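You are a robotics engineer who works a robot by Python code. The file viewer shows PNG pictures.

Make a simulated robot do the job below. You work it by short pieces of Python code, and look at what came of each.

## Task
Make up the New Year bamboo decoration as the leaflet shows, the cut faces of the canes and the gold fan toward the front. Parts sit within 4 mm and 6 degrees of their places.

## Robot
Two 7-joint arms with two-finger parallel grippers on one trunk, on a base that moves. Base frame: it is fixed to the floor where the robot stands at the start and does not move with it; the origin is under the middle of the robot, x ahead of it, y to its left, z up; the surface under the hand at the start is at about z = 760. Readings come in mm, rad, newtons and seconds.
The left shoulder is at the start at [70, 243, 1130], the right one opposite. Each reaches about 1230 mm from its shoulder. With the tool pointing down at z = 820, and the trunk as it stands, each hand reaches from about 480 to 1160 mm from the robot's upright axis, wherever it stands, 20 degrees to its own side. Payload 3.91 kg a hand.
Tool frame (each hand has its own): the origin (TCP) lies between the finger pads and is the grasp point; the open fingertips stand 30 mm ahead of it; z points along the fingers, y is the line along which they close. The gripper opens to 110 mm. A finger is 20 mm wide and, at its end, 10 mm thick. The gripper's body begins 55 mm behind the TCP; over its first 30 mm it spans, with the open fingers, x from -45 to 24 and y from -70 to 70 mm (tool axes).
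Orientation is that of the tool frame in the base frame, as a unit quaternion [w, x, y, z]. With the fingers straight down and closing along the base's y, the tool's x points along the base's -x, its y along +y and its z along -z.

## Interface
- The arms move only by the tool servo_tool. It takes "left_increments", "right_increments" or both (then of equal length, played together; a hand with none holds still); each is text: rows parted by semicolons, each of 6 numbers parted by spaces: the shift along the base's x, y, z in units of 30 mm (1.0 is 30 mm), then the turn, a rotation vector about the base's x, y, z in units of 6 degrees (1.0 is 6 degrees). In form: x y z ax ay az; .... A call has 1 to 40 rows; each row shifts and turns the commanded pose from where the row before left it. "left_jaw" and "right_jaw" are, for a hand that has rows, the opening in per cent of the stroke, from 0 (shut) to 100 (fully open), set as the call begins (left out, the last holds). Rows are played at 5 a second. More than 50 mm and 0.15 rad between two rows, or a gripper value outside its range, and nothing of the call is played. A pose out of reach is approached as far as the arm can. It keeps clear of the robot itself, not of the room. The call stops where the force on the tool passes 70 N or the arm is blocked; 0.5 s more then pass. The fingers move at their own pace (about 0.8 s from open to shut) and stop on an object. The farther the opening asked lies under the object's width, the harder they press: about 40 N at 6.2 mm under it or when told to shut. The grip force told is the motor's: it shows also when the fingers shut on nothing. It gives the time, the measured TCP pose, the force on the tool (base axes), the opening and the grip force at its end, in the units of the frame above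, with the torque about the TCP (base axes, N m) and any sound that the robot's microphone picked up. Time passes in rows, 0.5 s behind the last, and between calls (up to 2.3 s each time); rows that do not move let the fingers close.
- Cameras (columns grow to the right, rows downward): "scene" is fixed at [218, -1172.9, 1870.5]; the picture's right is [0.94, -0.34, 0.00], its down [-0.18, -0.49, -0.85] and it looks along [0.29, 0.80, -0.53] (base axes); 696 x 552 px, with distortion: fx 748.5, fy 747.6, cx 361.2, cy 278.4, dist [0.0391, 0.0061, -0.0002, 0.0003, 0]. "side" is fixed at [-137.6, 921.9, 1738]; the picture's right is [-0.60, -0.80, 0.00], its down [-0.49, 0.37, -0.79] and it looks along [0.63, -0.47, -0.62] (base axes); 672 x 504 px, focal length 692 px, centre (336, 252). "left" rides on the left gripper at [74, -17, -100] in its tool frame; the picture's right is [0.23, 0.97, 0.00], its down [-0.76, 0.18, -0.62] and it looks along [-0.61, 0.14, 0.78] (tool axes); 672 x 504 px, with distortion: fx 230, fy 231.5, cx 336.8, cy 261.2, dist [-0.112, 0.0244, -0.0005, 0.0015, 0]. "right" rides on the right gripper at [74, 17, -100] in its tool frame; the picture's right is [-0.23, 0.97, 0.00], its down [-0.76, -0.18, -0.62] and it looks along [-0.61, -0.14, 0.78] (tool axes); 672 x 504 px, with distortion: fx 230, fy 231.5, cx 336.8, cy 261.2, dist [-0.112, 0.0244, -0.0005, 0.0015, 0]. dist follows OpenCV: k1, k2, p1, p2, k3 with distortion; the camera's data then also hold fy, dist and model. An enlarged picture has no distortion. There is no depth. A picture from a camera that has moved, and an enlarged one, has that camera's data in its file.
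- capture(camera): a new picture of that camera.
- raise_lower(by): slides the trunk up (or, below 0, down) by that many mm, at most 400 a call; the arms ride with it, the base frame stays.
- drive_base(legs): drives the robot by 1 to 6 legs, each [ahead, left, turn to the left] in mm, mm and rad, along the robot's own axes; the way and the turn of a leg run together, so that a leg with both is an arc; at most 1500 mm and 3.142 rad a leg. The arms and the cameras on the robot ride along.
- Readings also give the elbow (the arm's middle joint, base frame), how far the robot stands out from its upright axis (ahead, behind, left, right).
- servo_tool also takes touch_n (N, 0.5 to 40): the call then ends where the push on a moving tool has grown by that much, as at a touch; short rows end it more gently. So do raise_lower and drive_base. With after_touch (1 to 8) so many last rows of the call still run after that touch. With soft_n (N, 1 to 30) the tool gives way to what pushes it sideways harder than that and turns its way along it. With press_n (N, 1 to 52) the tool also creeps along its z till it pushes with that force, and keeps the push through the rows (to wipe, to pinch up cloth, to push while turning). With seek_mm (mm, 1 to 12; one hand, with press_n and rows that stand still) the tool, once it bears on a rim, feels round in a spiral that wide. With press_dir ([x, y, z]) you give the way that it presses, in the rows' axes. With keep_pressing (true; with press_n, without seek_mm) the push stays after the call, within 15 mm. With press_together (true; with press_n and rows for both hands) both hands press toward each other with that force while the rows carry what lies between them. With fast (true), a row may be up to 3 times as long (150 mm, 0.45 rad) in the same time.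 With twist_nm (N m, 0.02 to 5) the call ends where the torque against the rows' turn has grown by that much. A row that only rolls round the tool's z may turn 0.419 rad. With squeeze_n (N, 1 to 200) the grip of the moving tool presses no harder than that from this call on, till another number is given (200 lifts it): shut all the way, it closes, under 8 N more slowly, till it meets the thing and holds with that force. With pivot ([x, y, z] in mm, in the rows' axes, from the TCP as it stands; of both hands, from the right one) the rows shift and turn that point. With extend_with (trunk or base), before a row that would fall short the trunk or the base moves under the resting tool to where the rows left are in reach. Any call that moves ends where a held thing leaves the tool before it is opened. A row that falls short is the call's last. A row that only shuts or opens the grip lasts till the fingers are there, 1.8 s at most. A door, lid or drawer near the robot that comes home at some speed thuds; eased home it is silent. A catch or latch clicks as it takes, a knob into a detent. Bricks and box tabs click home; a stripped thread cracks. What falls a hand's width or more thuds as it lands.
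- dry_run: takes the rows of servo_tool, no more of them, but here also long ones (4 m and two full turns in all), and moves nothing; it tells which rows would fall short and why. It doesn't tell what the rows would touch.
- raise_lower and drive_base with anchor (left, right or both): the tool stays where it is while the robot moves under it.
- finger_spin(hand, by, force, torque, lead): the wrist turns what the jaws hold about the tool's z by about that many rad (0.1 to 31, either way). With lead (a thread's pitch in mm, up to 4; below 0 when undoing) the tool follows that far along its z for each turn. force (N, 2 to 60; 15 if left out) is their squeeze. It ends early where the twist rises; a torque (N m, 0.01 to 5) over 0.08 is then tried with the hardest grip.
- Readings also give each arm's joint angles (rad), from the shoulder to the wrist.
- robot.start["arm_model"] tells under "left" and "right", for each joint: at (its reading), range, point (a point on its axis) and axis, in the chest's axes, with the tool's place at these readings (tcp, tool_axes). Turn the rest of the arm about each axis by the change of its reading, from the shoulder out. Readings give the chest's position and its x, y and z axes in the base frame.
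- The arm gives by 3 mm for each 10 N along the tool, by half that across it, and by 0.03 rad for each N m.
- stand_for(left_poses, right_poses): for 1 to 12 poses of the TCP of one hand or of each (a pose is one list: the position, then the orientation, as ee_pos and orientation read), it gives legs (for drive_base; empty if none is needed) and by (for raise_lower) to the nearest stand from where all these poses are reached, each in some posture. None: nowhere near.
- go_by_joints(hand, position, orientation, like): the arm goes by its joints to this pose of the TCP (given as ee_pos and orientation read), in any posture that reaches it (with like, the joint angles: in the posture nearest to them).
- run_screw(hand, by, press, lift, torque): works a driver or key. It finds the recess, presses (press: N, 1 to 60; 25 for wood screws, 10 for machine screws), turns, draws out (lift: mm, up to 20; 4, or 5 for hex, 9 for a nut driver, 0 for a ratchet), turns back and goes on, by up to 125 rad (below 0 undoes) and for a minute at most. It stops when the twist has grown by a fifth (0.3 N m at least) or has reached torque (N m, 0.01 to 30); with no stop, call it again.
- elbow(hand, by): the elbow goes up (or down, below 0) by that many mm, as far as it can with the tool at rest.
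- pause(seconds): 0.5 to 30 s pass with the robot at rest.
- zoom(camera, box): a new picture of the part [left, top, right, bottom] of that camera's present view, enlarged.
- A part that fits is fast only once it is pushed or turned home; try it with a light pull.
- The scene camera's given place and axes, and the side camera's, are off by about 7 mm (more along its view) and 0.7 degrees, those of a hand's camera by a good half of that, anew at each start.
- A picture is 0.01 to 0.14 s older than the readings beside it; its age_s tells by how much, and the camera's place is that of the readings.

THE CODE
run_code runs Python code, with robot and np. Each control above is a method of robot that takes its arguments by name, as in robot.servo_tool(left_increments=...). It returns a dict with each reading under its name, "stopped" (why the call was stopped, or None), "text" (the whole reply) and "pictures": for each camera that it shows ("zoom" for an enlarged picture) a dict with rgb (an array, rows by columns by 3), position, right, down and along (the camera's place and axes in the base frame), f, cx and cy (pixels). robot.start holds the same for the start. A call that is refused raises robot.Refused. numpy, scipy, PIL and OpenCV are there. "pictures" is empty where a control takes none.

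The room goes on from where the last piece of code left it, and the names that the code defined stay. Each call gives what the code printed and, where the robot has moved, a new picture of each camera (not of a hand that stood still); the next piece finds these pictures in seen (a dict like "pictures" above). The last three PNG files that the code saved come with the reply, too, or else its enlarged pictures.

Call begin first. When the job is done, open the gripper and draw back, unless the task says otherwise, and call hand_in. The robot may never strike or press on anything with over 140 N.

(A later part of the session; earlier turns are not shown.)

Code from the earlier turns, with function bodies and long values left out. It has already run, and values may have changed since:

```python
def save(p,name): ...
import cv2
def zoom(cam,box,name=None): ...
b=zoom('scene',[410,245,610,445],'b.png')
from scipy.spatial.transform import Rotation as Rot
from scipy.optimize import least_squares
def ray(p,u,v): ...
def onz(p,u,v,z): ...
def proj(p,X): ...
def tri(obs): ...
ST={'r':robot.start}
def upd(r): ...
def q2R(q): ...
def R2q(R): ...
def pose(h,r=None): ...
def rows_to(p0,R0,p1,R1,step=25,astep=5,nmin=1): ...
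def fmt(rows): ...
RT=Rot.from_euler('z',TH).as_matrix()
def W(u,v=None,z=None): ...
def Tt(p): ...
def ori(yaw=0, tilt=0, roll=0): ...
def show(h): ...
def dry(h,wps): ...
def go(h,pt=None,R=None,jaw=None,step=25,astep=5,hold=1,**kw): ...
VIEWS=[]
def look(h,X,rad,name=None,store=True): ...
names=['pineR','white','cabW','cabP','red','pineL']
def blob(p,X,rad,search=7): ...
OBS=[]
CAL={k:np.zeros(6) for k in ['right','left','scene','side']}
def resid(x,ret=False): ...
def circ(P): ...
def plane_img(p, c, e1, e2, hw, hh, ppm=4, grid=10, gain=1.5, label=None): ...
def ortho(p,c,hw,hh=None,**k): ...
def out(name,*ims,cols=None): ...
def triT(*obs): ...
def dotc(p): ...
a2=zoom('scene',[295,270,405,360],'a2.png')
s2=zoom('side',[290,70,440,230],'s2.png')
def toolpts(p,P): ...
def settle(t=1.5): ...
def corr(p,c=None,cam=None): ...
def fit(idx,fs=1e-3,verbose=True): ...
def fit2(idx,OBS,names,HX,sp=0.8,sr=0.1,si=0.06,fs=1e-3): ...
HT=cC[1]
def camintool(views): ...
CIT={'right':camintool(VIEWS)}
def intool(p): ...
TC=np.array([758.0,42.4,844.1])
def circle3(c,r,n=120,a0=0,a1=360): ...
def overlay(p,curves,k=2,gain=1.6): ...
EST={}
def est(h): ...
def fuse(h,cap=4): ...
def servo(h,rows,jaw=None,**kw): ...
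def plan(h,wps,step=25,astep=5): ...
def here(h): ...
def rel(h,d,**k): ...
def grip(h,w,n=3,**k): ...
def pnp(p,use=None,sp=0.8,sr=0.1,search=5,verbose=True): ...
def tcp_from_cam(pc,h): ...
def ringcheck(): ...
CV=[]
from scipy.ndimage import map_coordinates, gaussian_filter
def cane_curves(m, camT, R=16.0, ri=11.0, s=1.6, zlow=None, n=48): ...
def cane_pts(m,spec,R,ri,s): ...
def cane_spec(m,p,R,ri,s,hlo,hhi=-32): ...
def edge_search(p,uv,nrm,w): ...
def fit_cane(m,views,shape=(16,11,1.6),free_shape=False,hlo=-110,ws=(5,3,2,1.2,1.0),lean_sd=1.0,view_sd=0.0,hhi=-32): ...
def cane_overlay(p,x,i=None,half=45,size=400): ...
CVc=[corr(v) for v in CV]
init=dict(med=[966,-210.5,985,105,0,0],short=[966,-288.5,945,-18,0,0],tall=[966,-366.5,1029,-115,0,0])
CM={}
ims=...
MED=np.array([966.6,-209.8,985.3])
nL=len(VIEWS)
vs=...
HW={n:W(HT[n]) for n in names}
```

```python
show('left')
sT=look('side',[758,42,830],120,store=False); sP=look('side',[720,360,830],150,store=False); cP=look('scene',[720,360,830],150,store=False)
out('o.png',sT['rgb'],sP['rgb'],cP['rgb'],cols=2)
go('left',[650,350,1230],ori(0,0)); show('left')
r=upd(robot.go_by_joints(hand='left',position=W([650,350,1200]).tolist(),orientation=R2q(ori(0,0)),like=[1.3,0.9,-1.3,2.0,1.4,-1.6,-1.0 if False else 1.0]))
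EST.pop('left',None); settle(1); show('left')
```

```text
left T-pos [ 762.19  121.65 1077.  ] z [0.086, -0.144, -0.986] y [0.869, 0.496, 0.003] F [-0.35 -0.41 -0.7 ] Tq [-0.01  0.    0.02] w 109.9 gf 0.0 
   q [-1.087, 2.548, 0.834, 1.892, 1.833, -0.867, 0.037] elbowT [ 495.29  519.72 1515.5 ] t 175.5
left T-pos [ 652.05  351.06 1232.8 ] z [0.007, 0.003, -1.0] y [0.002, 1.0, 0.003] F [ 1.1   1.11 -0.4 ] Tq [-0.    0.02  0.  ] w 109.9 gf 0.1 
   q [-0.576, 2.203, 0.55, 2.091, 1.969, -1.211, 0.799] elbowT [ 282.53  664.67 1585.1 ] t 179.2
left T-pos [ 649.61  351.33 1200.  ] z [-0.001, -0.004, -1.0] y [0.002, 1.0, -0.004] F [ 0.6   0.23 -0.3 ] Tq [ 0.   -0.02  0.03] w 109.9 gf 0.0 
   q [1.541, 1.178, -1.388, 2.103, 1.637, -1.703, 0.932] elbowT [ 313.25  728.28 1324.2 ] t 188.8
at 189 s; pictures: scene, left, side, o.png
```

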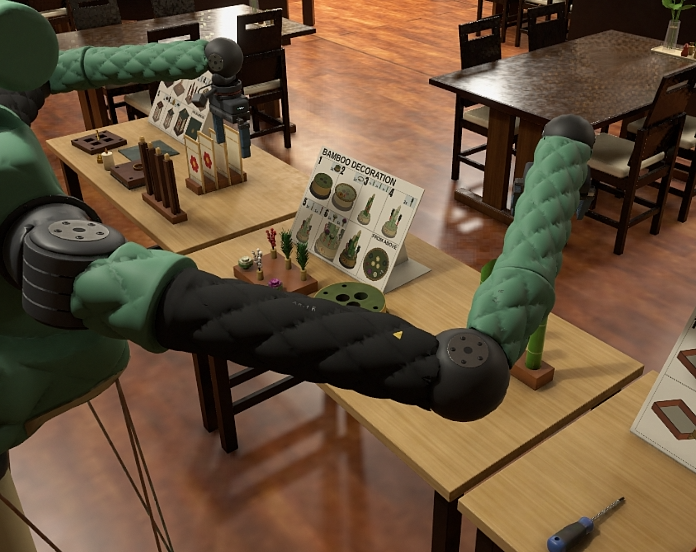

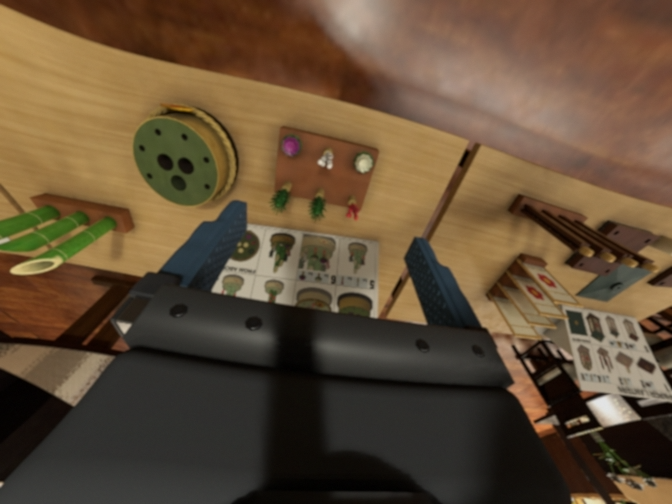

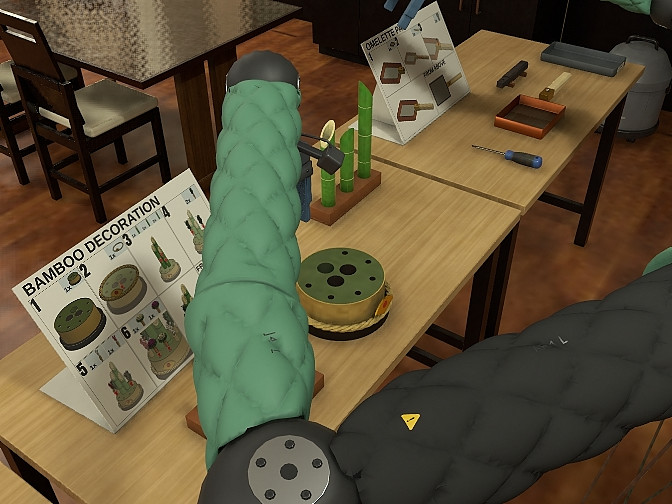

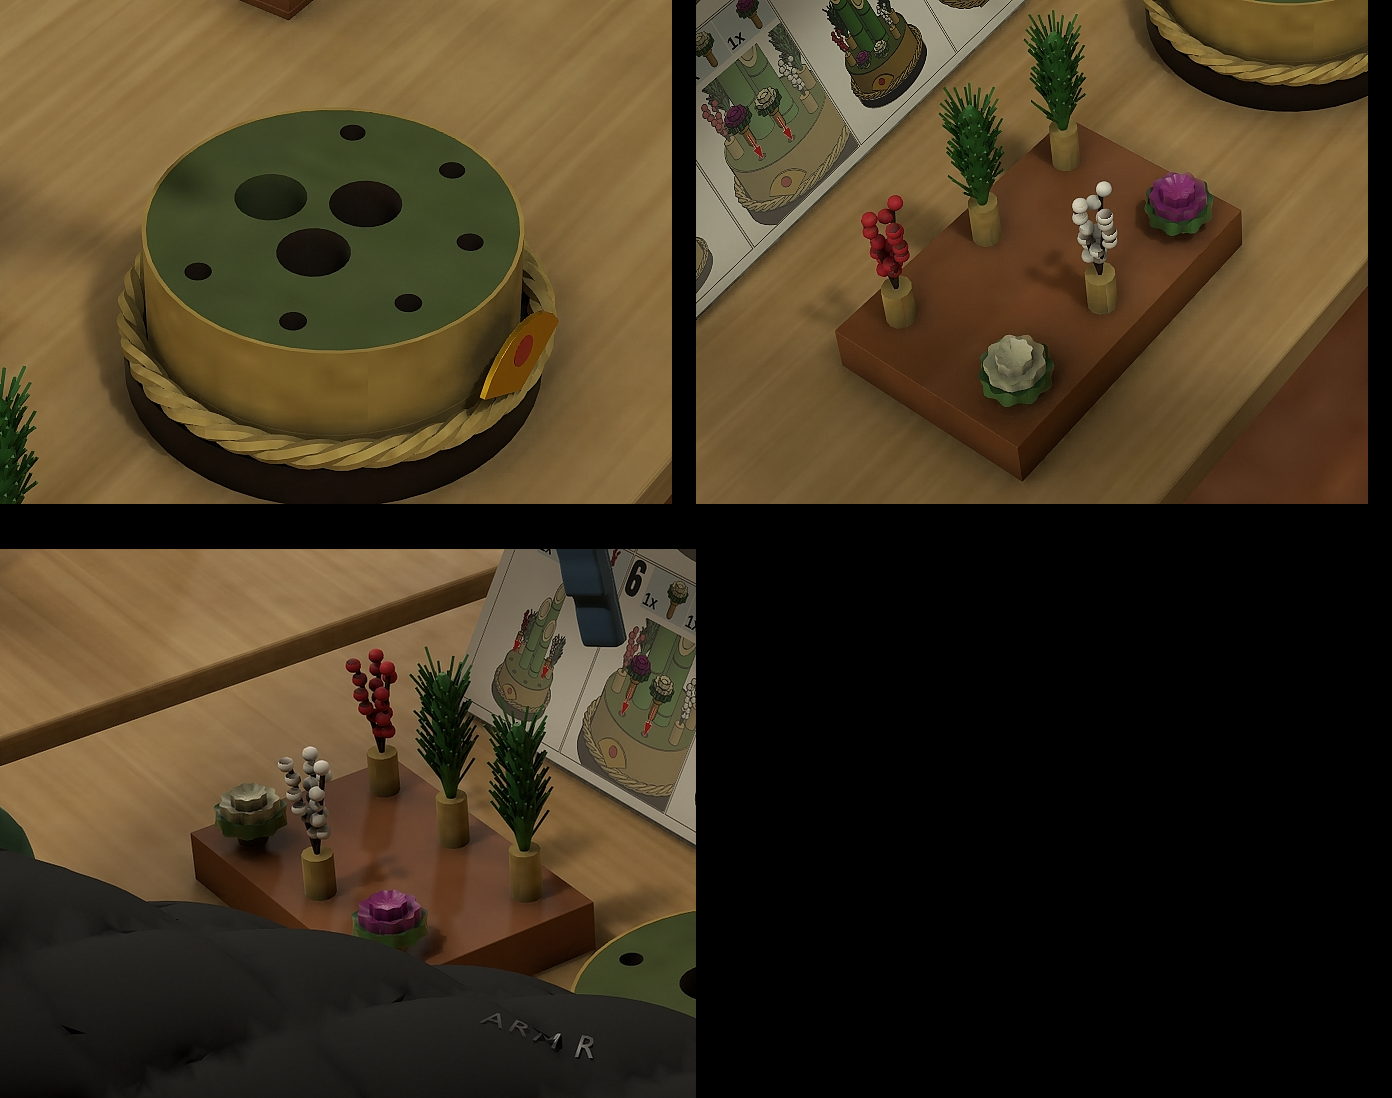

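```python
go('left',[740,100,1060],ori(-30,0))
vs=[([760,60,940],ori(-90,0)),([760,50,930],ori(-130,0)),([750,110,945],ori(-70,30)),([760,50,930],ori(-45,0)),([760,60,930],ori(0,0)),([690,55,925],ori(0,35)),([750,30,935],ori(45,5)),([760,40,940],ori(80,0)),([790,55,960],ori(0,-15))]
for i,(pt,R) in enumerate(vs):
    d=dry('left',[(pt,R)])
    if 'every row' not in d: print(i,d); continue
    go('left',pt,R); settle(1.2)
    z=look('left',TC,90); print(i,Tt(z['tcp'][0]),ST['r']['left_joint angles'])
for i in range(nL,len(VIEWS)):
    p=VIEWS[i]; k=0
    for n in names:
        b_=blob(corr(p),W(HT[n]),6.3,search=9)
        if b_: OBS.append((i,n,b_[0])); k+=1
    print(i,k,end='; ')
cL=fit2(range(nL,len(VIEWS)),OBS,names,HW,sp=0.7,sr=0.07)
FZL=zoom('left',[180,170,480,330]); FZL['cam']='left'; FZL['tcp']=pose('left')
out('o.png',cv2.resize(np.clip(FZL['rgb']*1.6,0,255).astype(np.uint8),None,fx=2,fy=2,interpolation=cv2.INTER_CUBIC))
```

```text
0 [760.66  58.2  939.9 ] [1.346, 0.583, -1.63, 1.751, 1.342, -1.419, -0.375]
1 [758.68  46.64 928.9 ] [1.37, 0.559, -1.679, 1.733, 1.358, -1.386, -1.061]
2 [750.44 110.44 944.6 ] [1.166, 0.834, -1.454, 1.892, 1.342, -0.956, -0.194]
3 [761.16  49.73 930.2 ] [1.29, 0.565, -1.571, 1.735, 1.3, -1.459, 0.407]
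4 [758.    58.12 930.2 ] [1.244, 0.578, -1.511, 1.744, 1.271, -1.497, 1.171]
5 [689.26  56.64 924.9 ] [1.185, 0.67, -1.635, 2.103, 0.529, -1.429, 1.546]
6 [751.07  30.72 935.3 ] [1.115, 0.511, -1.353, 1.765, 1.091, -1.665, 1.983]
7 [758.57  39.84 940.5 ] [1.052, 0.515, -1.237, 1.735, 1.129, -1.693, 2.52]
8 [790.17  57.1  960.6 ] [1.162, 0.489, -1.3, 1.548, 1.424, -1.758, 1.031]
20 6; 21 6; 22 5; 23 5; 24 4; 25 6; 26 6; 27 6; 28 6; [  3.66  -1.91  -4.1    0.25   0.13   0.04   0.   845.02] rms 0.019 e [0.42 0.55 0.8  0.02 0.03 0.03]
  sd [0.39 1.02 2.68 0.04 0.1  0.09 0.   0.92 0.69 0.76]
   {'pineR': [789.6, -19.7], 'white': [733.8, -22.7], 'cabW': [697.8, 17.2], 'cabP': [697.8, 69.2], 'red': [733.8, 109.1], 'pineL': [789.7, 106.1]}
at 227 s; pictures: scene, left, side, o.png
```

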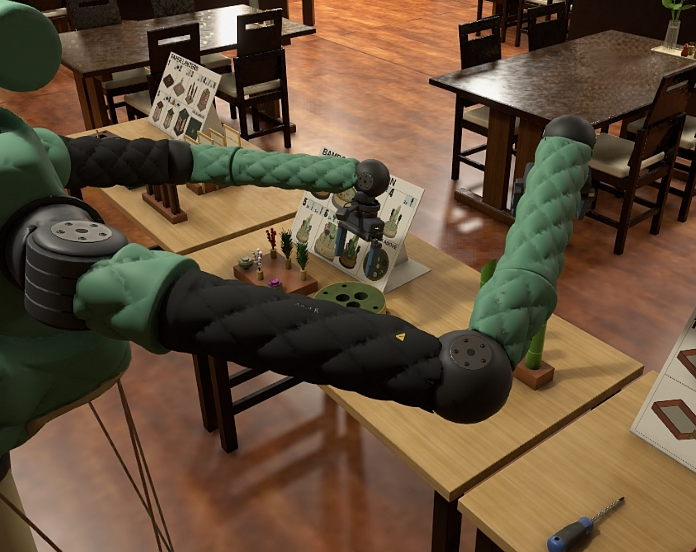

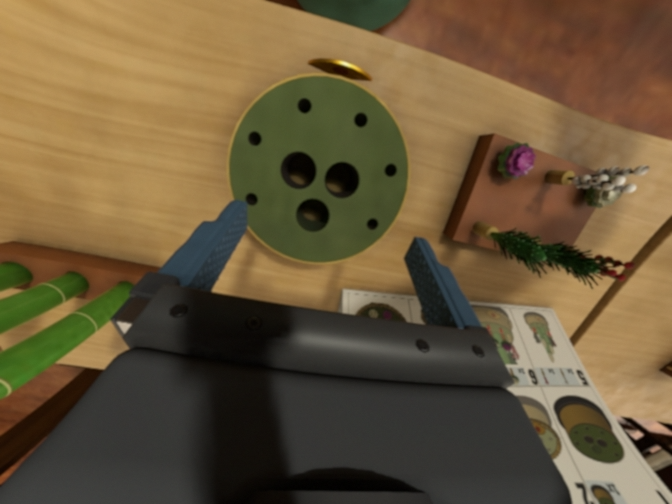

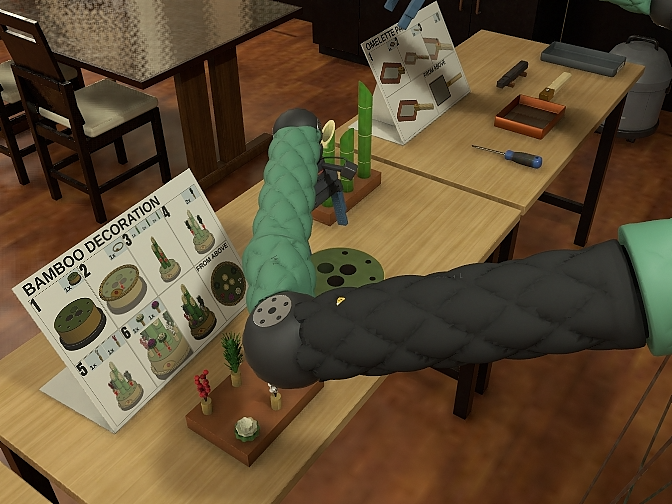

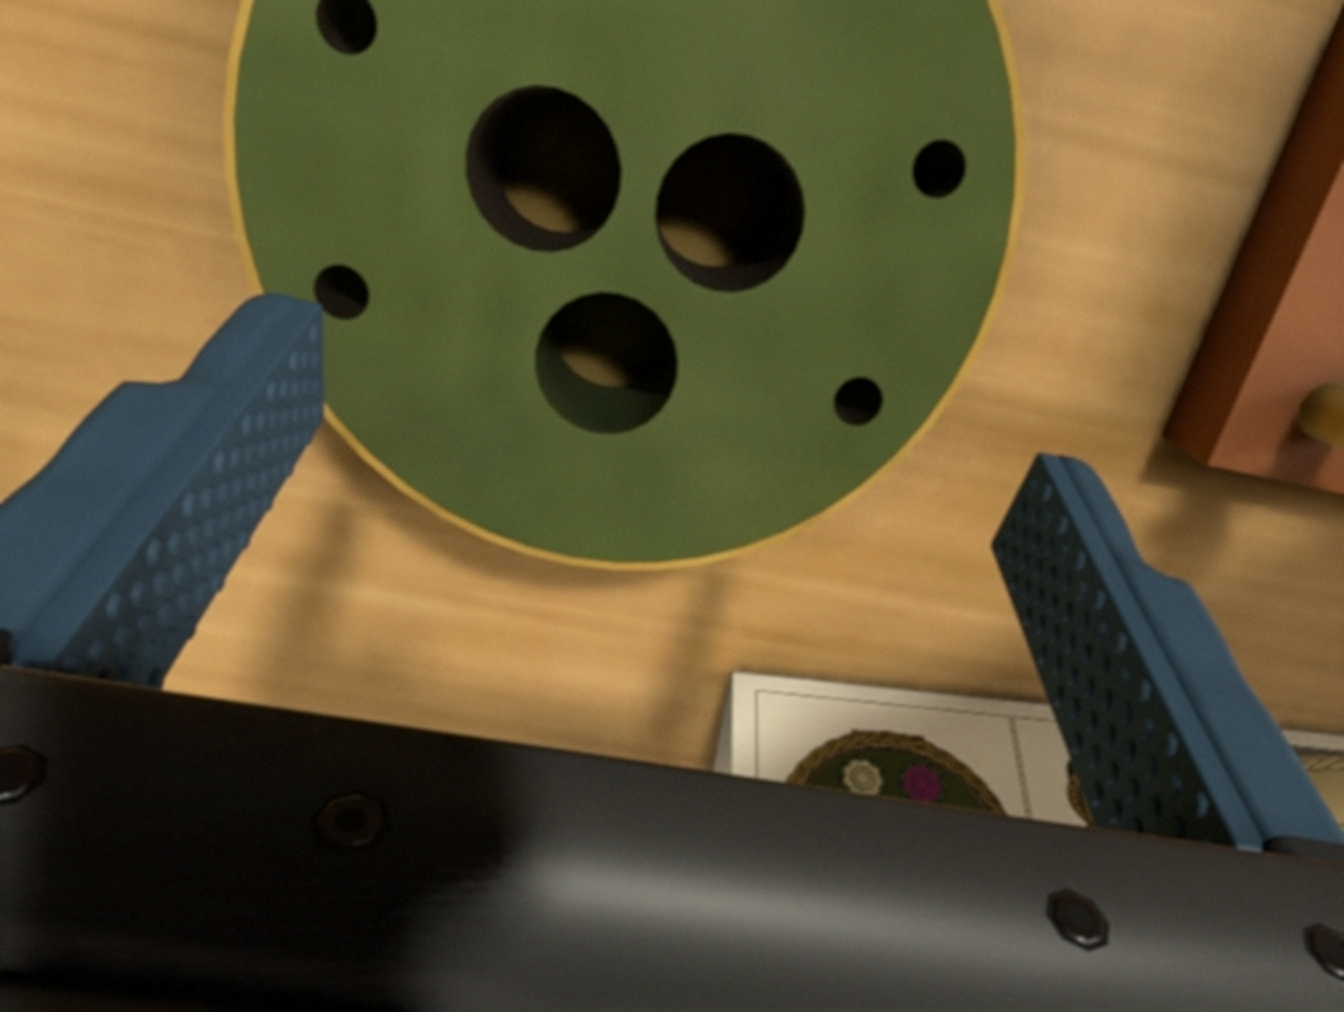

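```python
idxL=list(range(nL,len(VIEWS)))
def resL(x):
    c=x[:6]; e=x[6:].reshape(-1,6); r=[]
    for k,i in enumerate(idxL):
        O=[o for o in OBS if o[0]==i]; p=corr(VIEWS[i],c+e[k]); X=np.array([HW[o[1]] for o in O]); uv=np.array([o[2] for o in O])
        r.append(((proj(p,X)-uv)*((X-p['position'])@p['along'])[:,None]/p['f']).ravel()/0.06)
    return np.r_[np.concatenate(r),c[:3]/5,c[3:]/0.5,e[:,:3].ravel()/0.7,e[:,3:].ravel()/0.07]
s_=least_squares(resL,np.zeros(6+6*len(idxL))); CAL['left']=s_.x[:6].copy(); print(CAL['left'],s_.x[6:].reshape(-1,6).std(0))
CIT['left']=camintool(VIEWS[nL:]); print(CIT['left'][0])
pt_=intool(FZL)
for uv in ((321,306),(323,408),(1040,454),(993,544)): print(onz(pt_,(uv[0]+.5)/2-.5,(uv[1]+.5)/2-.5,30))
# fixed cameras
def calfixed(cam,items):
    def res(c):
        r=[]
        for p,X,uv,sd in items:
            q=corr(p,c); r.append((proj(q,W(X))[0]-uv)*((W(X)-q['position'])@q['along'])/q['f']/sd)
        return np.r_[np.concatenate(r),c[:3]/[7,7,12],c[3:]/0.7]
    s_=least_squares(res,np.zeros(6)); print(cam,s_.x,res(s_.x)[:-6].round(1)); CAL[cam]=s_.x
def tip(x): return cane_pts(x[:6],np.array([[0,np.pi,0]]),*x[6:9])[0]
b['cam']='scene'
calfixed('scene',[(a2,HT[n],uv,0.2) for n,uv in dict(pineL=(313,96.3),red=(199,139),cabP=(184,213.3),cabW=(260.7,271),white=(396,284),pineR=(503.3,230)).items()]+[(b,tip(CM['tall']),(440,47),1),(b,tip(CM['med']),(312,37),1),(b,tip(CM['short']),(341,113),1)])
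calfixed('side',[(sT,HT[n],uv,0.2) for n,uv in dict(pineL=(198,271),red=(293,321),cabP=(408,303),cabW=(470,242),white=(452,170),pineR=(352.5,132)).items()]+[(s2,tip(CM['tall']),(319,34),1),(s2,tip(CM['med']),(231,158),1),(s2,tip(CM['short']),(298,183),1)])
```

```text
[ 3.64 -2.22 -3.93  0.25  0.02  0.13] [0.58 0.68 0.87 0.03 0.04 0.04]
[  73.71  -17.76 -100.07]
[  9.48 -56.29  30.  ]
[ -7.7  -56.26  30.  ]
[ 9.66 55.82 30.  ]
[-9.07 55.85 30.  ]
scene [ 3.74  8.47 10.26 -0.21 -0.21  0.47] [ 0.2 -0.3 -0.9  0.5 -1.2 -0.8  0.   0.2  0.9 -0.   1.6 -0.  -0.6  0.4 -4.2  1.1  1.5  0.5]
side [ 4.27 -1.8   1.65 -0.21 -0.08  0.35] [-0.4  0.4 -0.1  0.1  0.6 -0.3 -0.  -0.2 -0.2 -0.2 -0.   0.1  1.7  0.5  2.5  0.4 -3.5 -0.7]
at 227 s; pictures: none, as the robot has not moved
```

```python
go('left',[760,120,1040],ori(-30,0)); go('left',[745,280,1020],ori(-90,20)); show('left')
go('right',[930,-210,1170],ori(0),jaw=60); go('right',[966.6,-209.8,1110],ori(-99.6)); go('right',[966.6,-209.8,1050],step=15); settle(1); show('right')
z=look('right',MED-[0,0,30],70,store=False); zc=corr(z)
x=fit_cane(CM['med'][:6],[zc],shape=CM['med'][6:9],lean_sd=0.2)
out('o.png',cane_overlay(zc,np.r_[CM['med'][:9]],size=600))
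```

```text
left T-pos [ 745.38  278.58 1020.1 ] z [-0.0, -0.341, -0.94] y [1.0, 0.002, -0.001] F [ 0.19 -0.06  0.1 ] Tq [ 0.03  0.02 -0.02] w 109.9 gf 0.0 
   q [1.098, 1.009, -1.187, 1.864, 1.567, -1.363, -0.784] elbowT [ 362.57  678.87 1191.6 ] t 232.0
right T-pos [ 967.8  -210.18 1050.1 ] z [-0.003, 0.005, -1.0] y [0.987, -0.161, -0.004] F [ 0.29 -0.09  0.4 ] Tq [-0.02 -0.04 -0.03] w 59.5 gf 0.0 
   q [1.283, 0.52, -1.189, 1.243, 1.255, -1.695, 2.382] elbowT [ 535.92 -487.21 1194.4 ] t 242.3
  fit [ 966.57 -208.98  987.74   79.92   -0.05   -0.03   16.8    11.76    1.49] n 99 med 0.07 offs
at 242 s; pictures: scene, right, left, side, o.png
```

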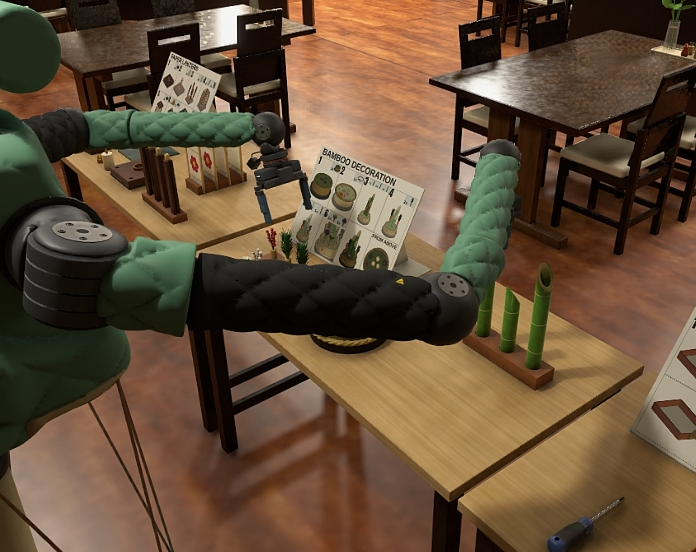

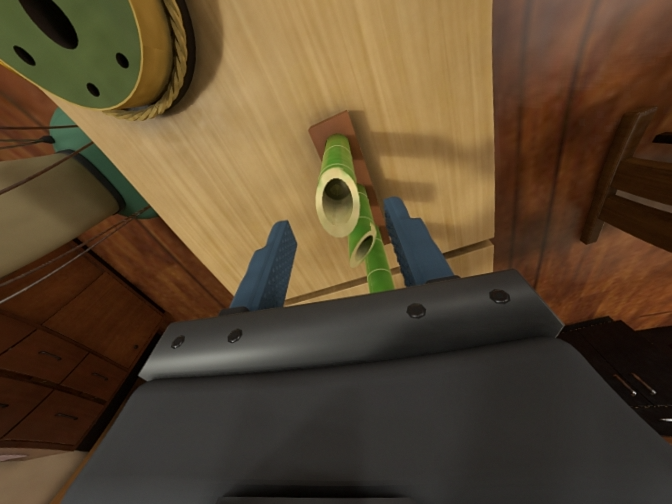

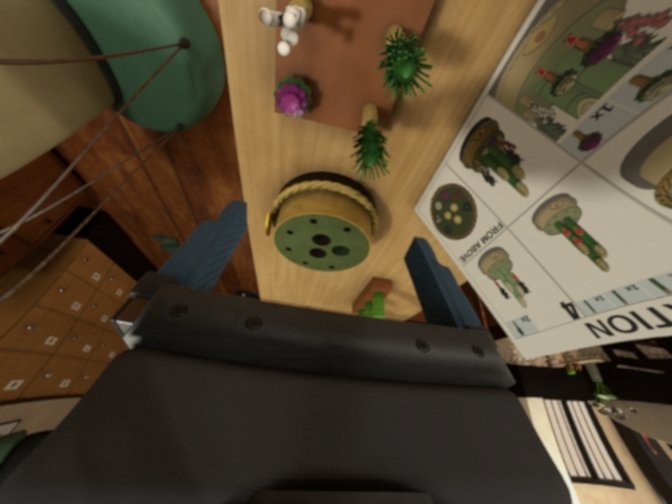

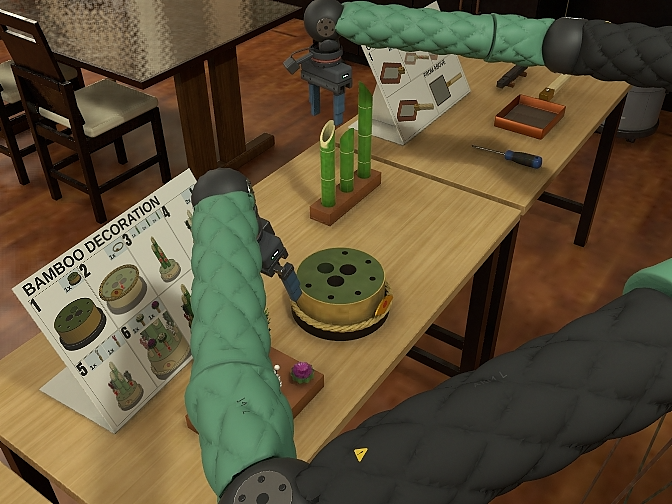

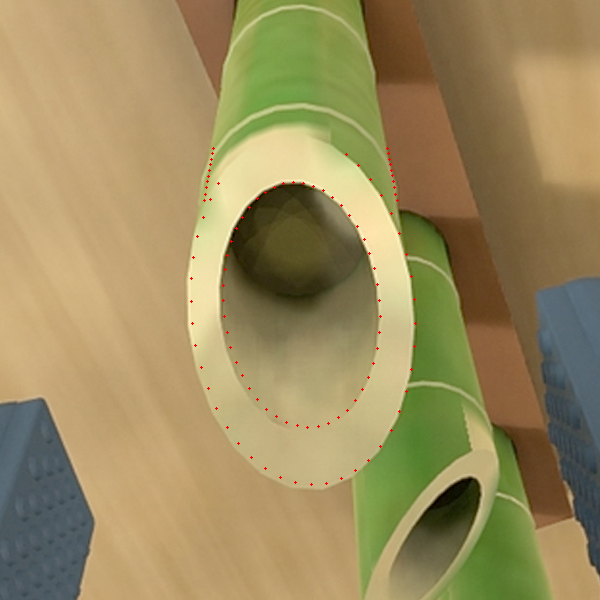

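```python
go('right',[966.6,-209.8,966],step=10,touch_n=4); settle(0.7); show('right')
grip('right',38,n=3); grip('right',0,n=5); show('right')
z0=look('right',MED-[0,0,50],80,store=False)
rel('right',[0,0,12],step=3); show('right')
rel('right',[0,0,40],step=5); show('right')
sv=look('side',[966,-210,850],100,store=False)
out('o.png',z0['rgb'],sv['rgb'])
```

```text
right T-pos [ 966.29 -210.64  966.2 ] z [-0.0, 0.004, -1.0] y [0.986, -0.164, -0.001] F [0.47 0.48 0.1 ] Tq [-0.   -0.01  0.  ] w 59.5 gf 0.1 
   q [1.206, 0.508, -1.213, 1.206, 1.213, -1.602, 2.363] elbowT [ 527.64 -478.73 1157.6 ] t 246.7
right T-pos [ 966.19 -210.29  966.1 ] z [-0.001, 0.002, -1.0] y [0.986, -0.164, -0.001] F [0.98 0.1  1.3 ] Tq [ 0.05 -0.04 -0.01] w 32.9 gf 40.0 
   q [1.206, 0.508, -1.211, 1.206, 1.213, -1.604, 2.363] elbowT [ 527.64 -478.73 1157.6 ] t 249.3
right T-pos [ 966.01 -206.97  978.5 ] z [-0.002, 0.003, -1.0] y [0.987, -0.161, -0.003] F [ 0.76  0.38 -1.4 ] Tq [-0.03 -0.01  0.02] w 32.9 gf 39.5 
   q [1.227, 0.513, -1.227, 1.215, 1.23, -1.611, 2.37] elbowT [ 533.53 -478.75 1167.1 ] t 250.5
right T-pos [ 965.84 -209.44 1018.9 ] z [-0.002, 0.003, -1.0] y [0.987, -0.161, -0.003] F [ 0.22  0.35 -1.2 ] Tq [-0.06 -0.02 -0.05] w 32.9 gf 40.1 
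   q [1.257, 0.518, -1.203, 1.236, 1.243, -1.662, 2.381] elbowT [ 534.15 -482.32 1181.9 ] t 252.5
at 253 s; pictures: scene, right, side, o.png
```

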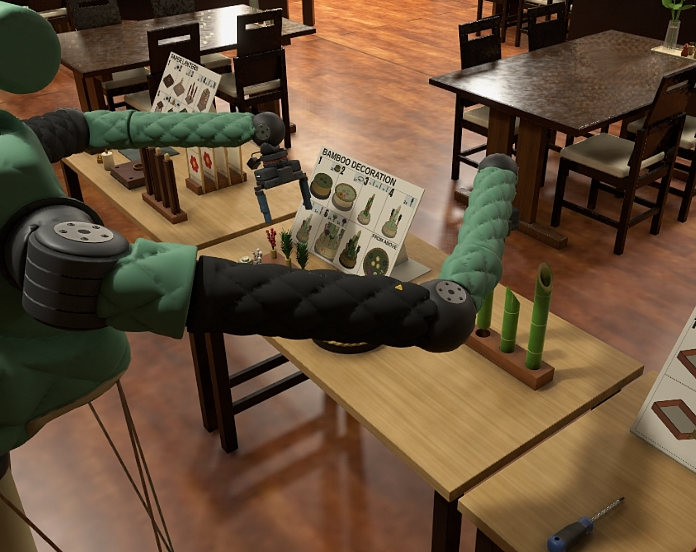

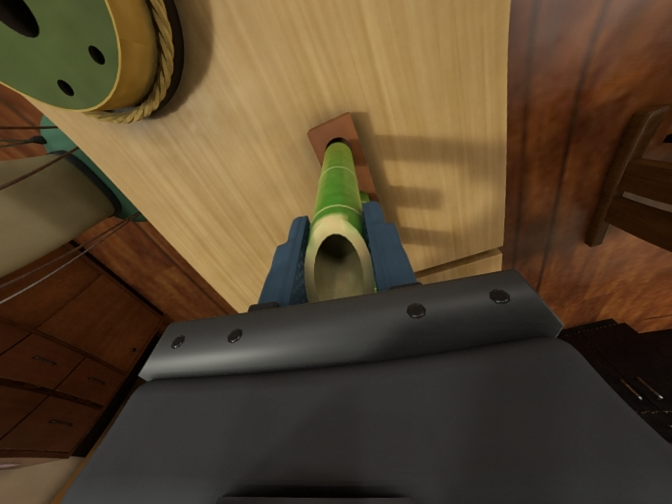

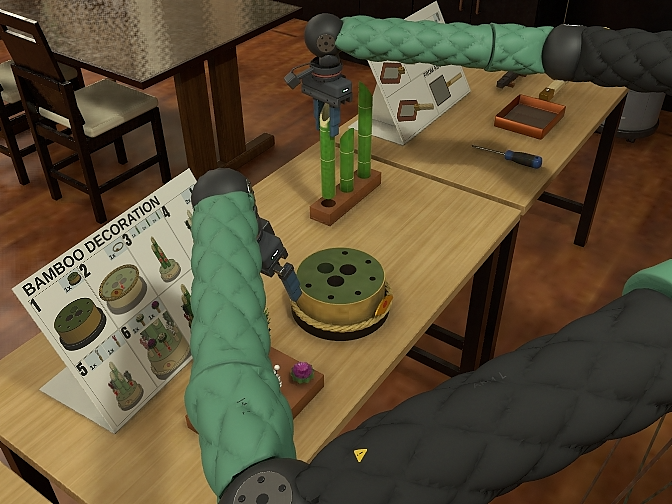

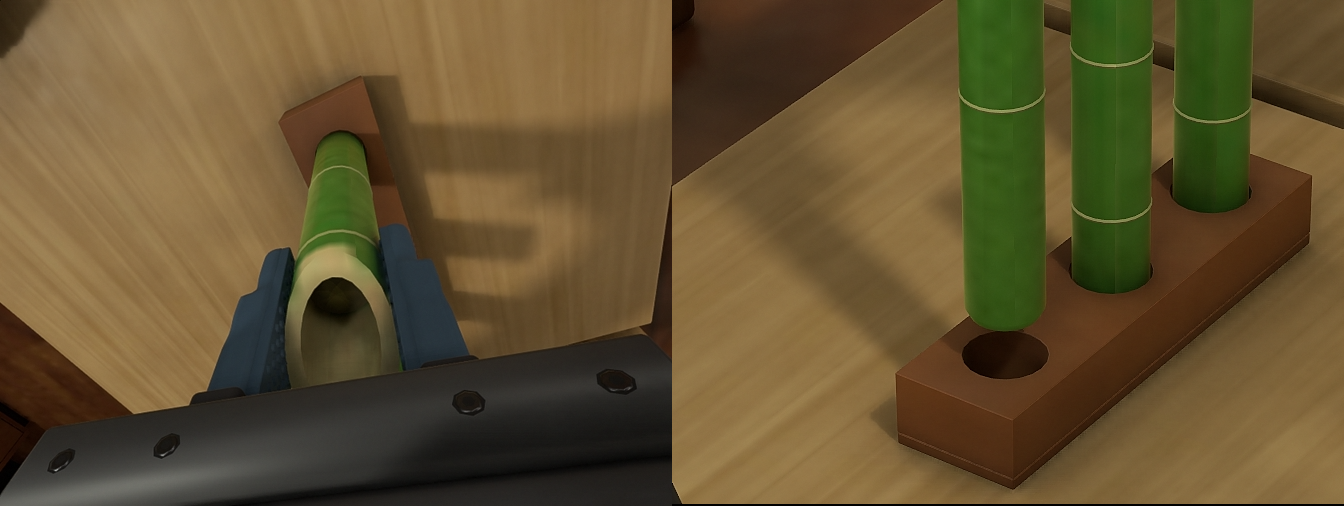

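```python
rel('right',[0,0,70],step=12)
go('right',[860,-90,1090],ori(-50),step=18,astep=4)
go('right',[754,63.9,1090],ori(0),step=18,astep=4)
go('right',[754,63.9,1054],step=8); settle(1); show('right')
def footviews(hole,rad=70):
    zr=look('right',TC,100,store=False); pr,er=pnp(zr)
    zl=look('left',TC,100,store=False); pl,el=pnp(zl)
    X=HT[hole]+[0,0,15]
    a_=corr(look('right',X,35,store=False),CAL['right']+er); b_=corr(look('left',X,35,store=False),CAL['left']+el)
    return pr,pl,a_,b_
pr,pl,fr,fl=footviews('left')
print('vis tcp',Tt(tcp_from_cam(pr,'right')[0]))
def vplane(p,X,hw=30,hh=30,ppm=10,**k):
    d=X-Tt(p['position']); d[2]=0; d/=np.linalg.norm(d); e1=np.array([d[1],-d[0],0]); print('right axis',e1)
    return plane_img(p,X,e1,[0,0,1],hw,hh,ppm=ppm,**k)
out('o.png',vplane(fl,HT['left']+[0,0,15],35,45,ppm=8,grid=5),fr['rgb'])
```

```text
right T-pos [ 753.94   64.7  1053.7 ] z [-0.002, -0.002, -1.0] y [0.004, 1.0, -0.002] F [-0.79 -0.8  -0.7 ] Tq [ 0.01  0.01 -0.01] w 32.9 gf 40.1 
   q [1.3, 0.365, -1.351, 1.703, 1.325, -1.716, 1.292] elbowT [ 568.13 -404.2  1187.1 ] t 263.2
pnp 7 e [ 0.29  0.24  1.21 -0.04  0.06  0.07] rms 0.025
pnp 6 e [ 0.04  0.61 -0.06 -0.09 -0.05  0.06] rms 0.021
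vis tcp [ 754.98   64.4  1053.53]
right axis [-1.   -0.07  0.  ]
at 263 s; pictures: scene, right, side, o.png
```

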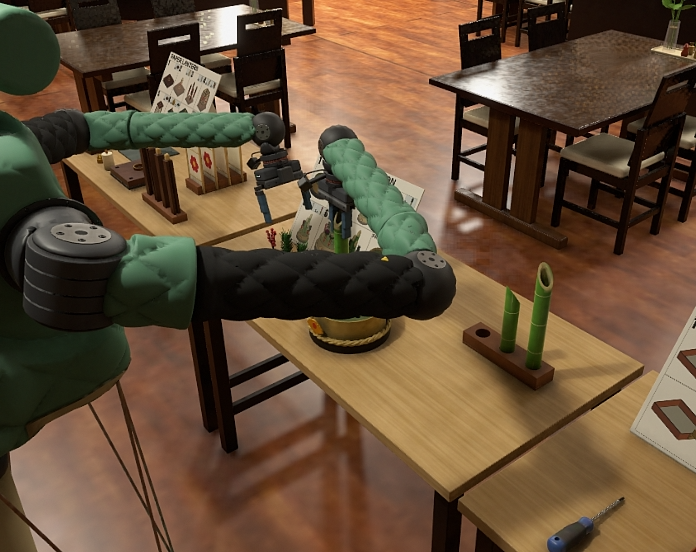

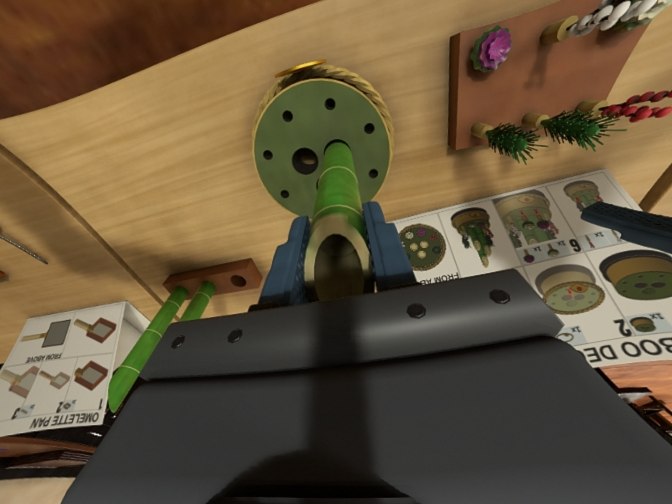

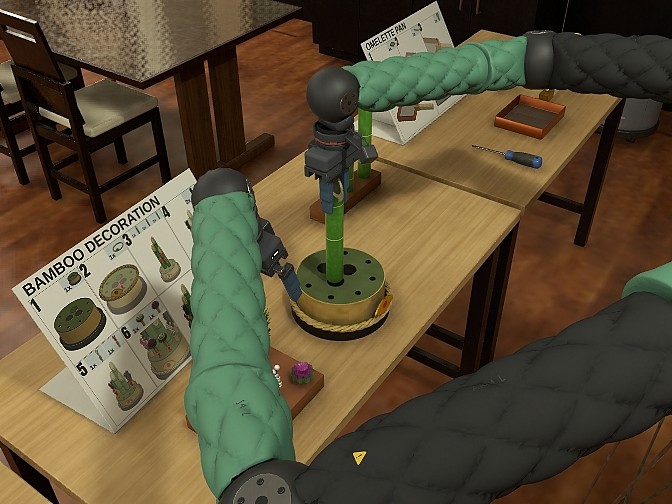

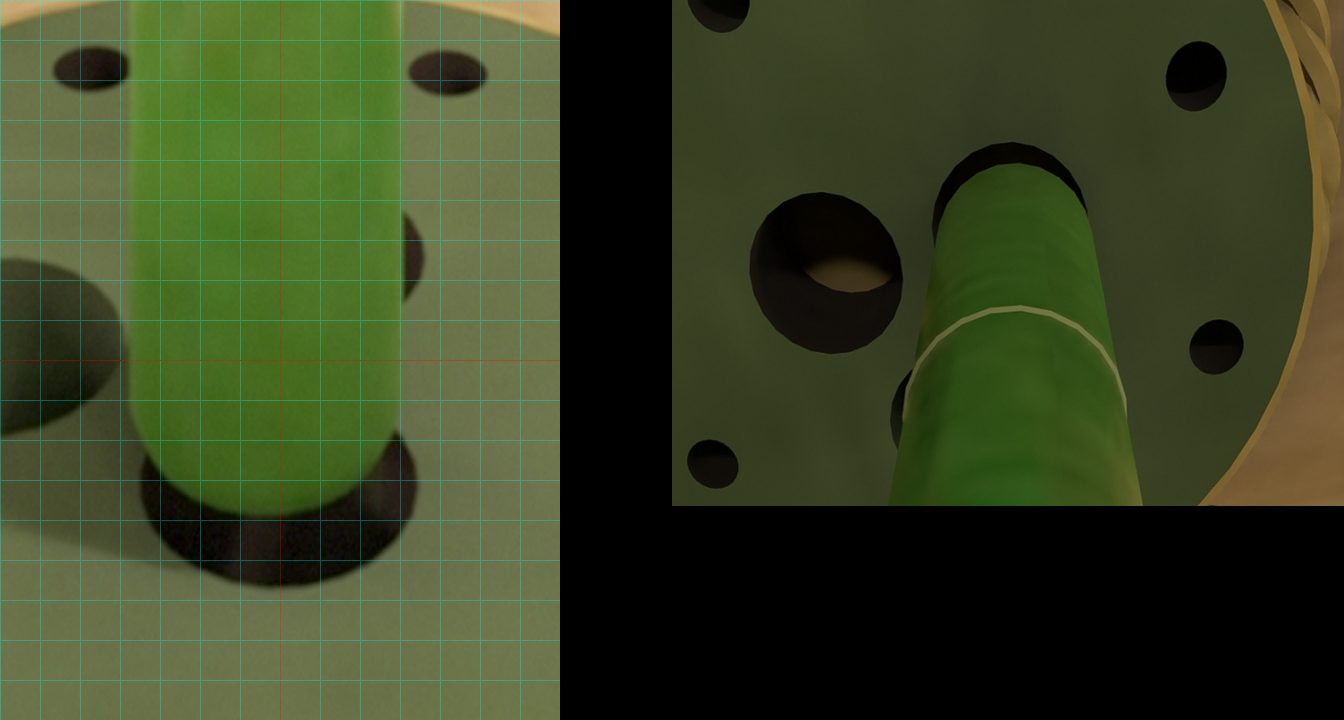

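```python
def fit_cyl(views,c,R,z0,z1,w=(4,2,1.2),lean_sd=0.5,n=16,verbose=True,freeR=False):
    # upright cylinder's outline between heights z0..z1; returns centre at z0 and lean (deg)
    x=np.array([c[0],c[1],0,0,R],float); hs=np.linspace(z0,z1,n)
    def pts(x,p):
        cam=Tt(p['position']); out_=[]
        for h in hs:
            cc=np.array([x[0]+np.radians(x[2])*(h-z0),x[1]+np.radians(x[3])*(h-z0),h]); d=cam-cc; az=np.arctan2(d[1],d[0]); half=np.arccos(x[4]/np.hypot(d[0],d[1]))
            for sg in(-1,1): out_.append(cc+x[4]*np.array([np.cos(az+sg*half),np.sin(az+sg*half),0]))
        return np.array(out_)
    for ww in w:
        D=[]
        for p in views:
            X=pts(x,p); uv=proj(p,X@RT.T); t=proj(p,(X+[0,0,1])@RT.T)-uv; t/=np.linalg.norm(t,axis=1)[:,None]; nr=np.c_[-t[:,1],t[:,0]]
            ppm=p['f']/((W(X.mean(0))-p['position'])@p['along']); e,ok=edge_search(p,uv,nr,max(3,ww*ppm)); D.append((p,ok,e,nr,ppm))
        def res(x): return np.concatenate([((proj(p,pts(x,p)@RT.T)-e)*nr).sum(1)[ok]/ppm/0.15 for p,ok,e,nr,ppm in D])
        def rres(x):
            r=res(x); return np.r_[np.sign(r)*np.sqrt(2*np.log1p(r**2/2)),x[2:4]/lean_sd,(x[4]-R)/(1 if freeR else 1e-3),(x[:2]-c[:2])/5]
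        x=least_squares(rres,x).x
    if verbose: print('  cyl',x,'n',[int(d[1].sum()) for d in D],'med',(np.median(np.abs(res(x)))*0.15).round(2))
    return x
x=fit_cyl([fr,fl],HT['left'],17,862,890); d=HT['left'][:2]-x[:2]; print(d)
out('o.png',vplane(fr,HT['left']+[0,0,15],35,60,ppm=7,grid=5))
```

```text
cyl [755.53  64.66   0.21  -0.05  17.  ] n [32, 30] med 0.08
[-1.53 -0.76]
right axis [-0.23 -0.97  0.  ]
at 263 s; pictures: o.png
```

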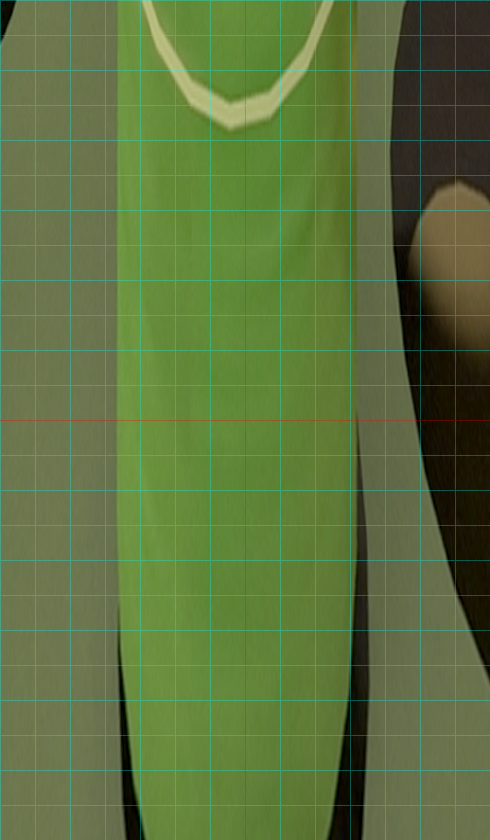

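```python
rel('right',[-1.5,-0.75,-4],step=2); settle(0.7)
pr,pl,fr,fl=footviews('left'); x=fit_cyl([fr,fl],HT['left'],17,858,886); d=HT['left'][:2]-x[:2]; print(d)
if np.linalg.norm(d)>0.5: rel('right',[d[0],d[1],-1],step=2)
rel('right',[0,0,-25],step=1.5,touch_n=4); settle(0.6); show('right')
fl=look('left',HT['left']+[0,0,30],70,store=False); sv=look('side',HT['left']+[0,0,100],150,store=False)
out('o.png',fl['rgb'],sv['rgb'])
```

```text
pnp 7 e [ 0.02 -0.03 -0.6   0.03 -0.05  0.04] rms 0.021
pnp 6 e [-0.24  0.63 -0.19 -0.08 -0.01  0.05] rms 0.028
  cyl [754.3   64.08  -0.19  -0.04  17.  ] n [32, 29] med 0.08
[-0.3  -0.18]
right T-pos [ 753.19   63.37 1026.  ] z [-0.002, 0.0, -1.0] y [0.004, 1.0, 0.0] F [ 0.16  0.16 -1.4 ] Tq [ 0.03 -0.02 -0.01] w 33.0 gf 40.0 
   q [1.274, 0.368, -1.375, 1.698, 1.299, -1.684, 1.285] elbowT [ 564.13 -406.79 1176.2 ] t 269.2
at 269 s; pictures: scene, right, side, o.png
```

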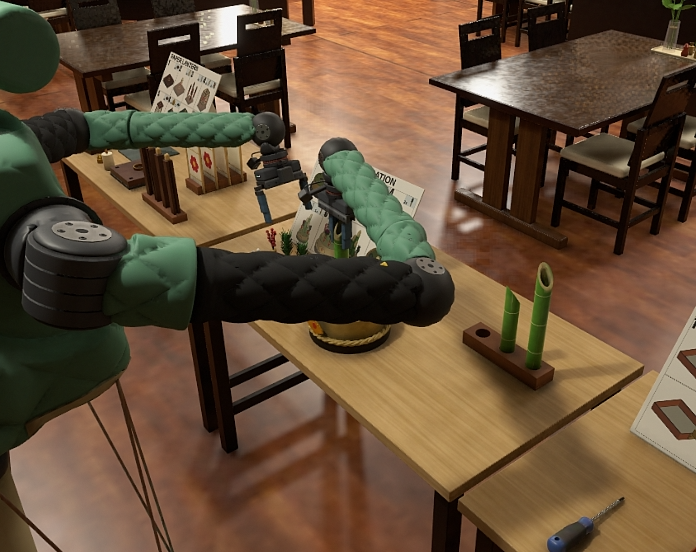

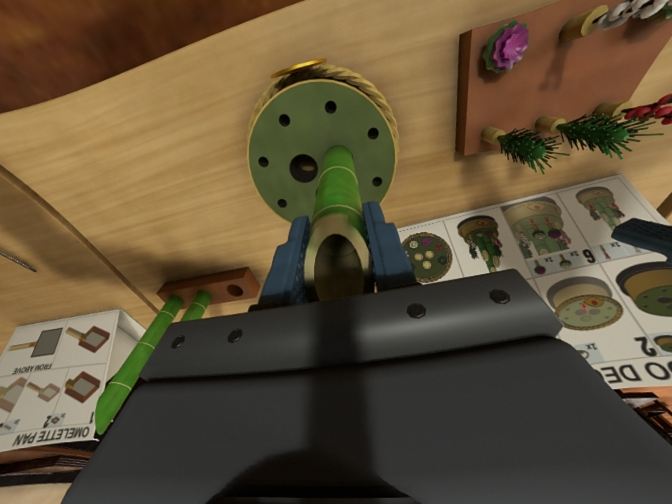

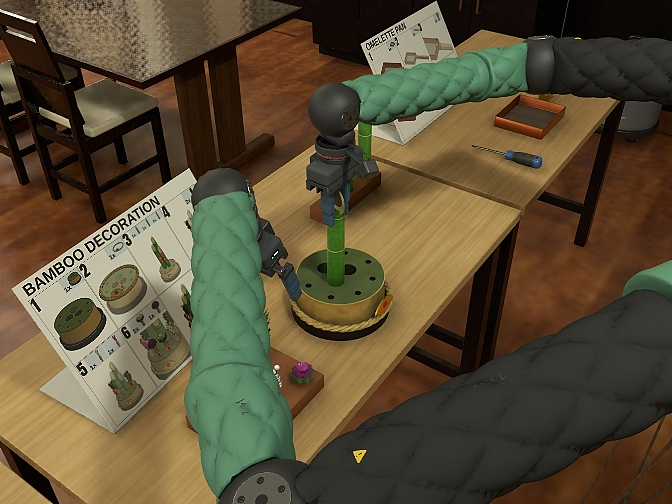

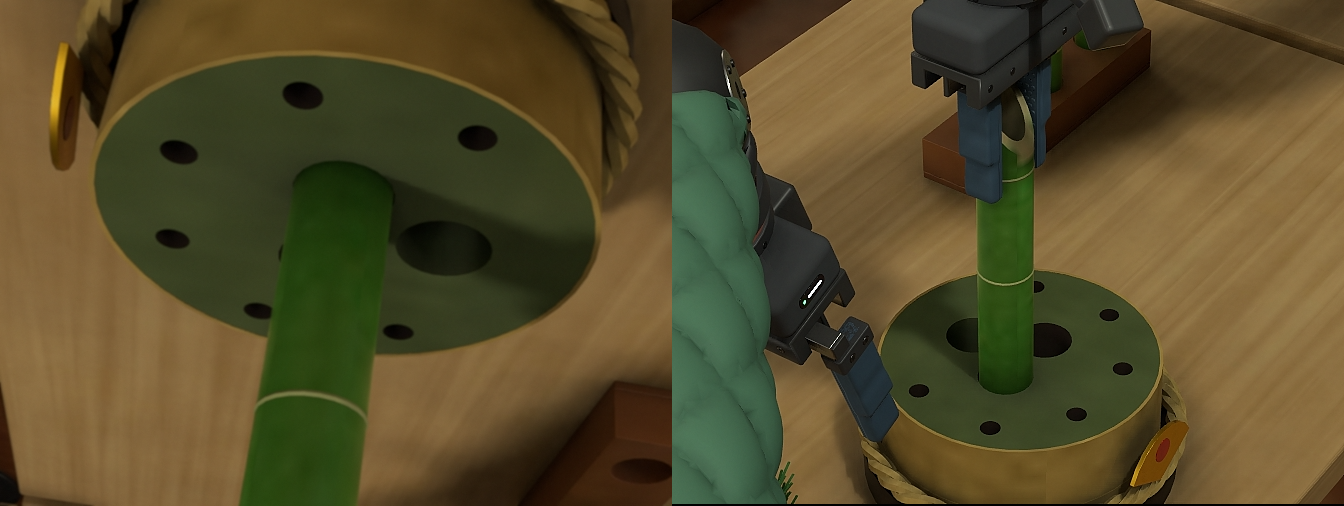

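```python
rel('right',[0,0,-45],step=2,touch_n=5); print(ST['r']['text'][:200]); settle(0.6); show('right')
```

```text
STOPPED: stopped in row 17 (right hand): the force on the tool changed by as much as was asked; the commanded pose now lies on the row's line, as far along as the tool got
time_s: 273.1
left_ee_pos: [622.1, 498.3, 1020.0]
left_orientation: [0.141, 0.578, 0.797, -0.103]
left_force: [-0.6, 0.0, 0.1]
left_torque: [-0.04, -0.01, 0.03]
left_width: 109.9
left_gripper_force: 0
right T-pos [753.64  62.48 995.1 ] z [-0.004, 0.003, -1.0] y [0.006, 1.0, 0.003] F [0.25 0.13 0.2 ] Tq [ 0.14 -0.03 -0.03] w 33.0 gf 39.6 
   q [1.241, 0.37, -1.388, 1.688, 1.265, -1.655, 1.274] elbowT [ 559.87 -408.24 1160.9 ] t 273.8
at 274 s; pictures: scene, right, side
```

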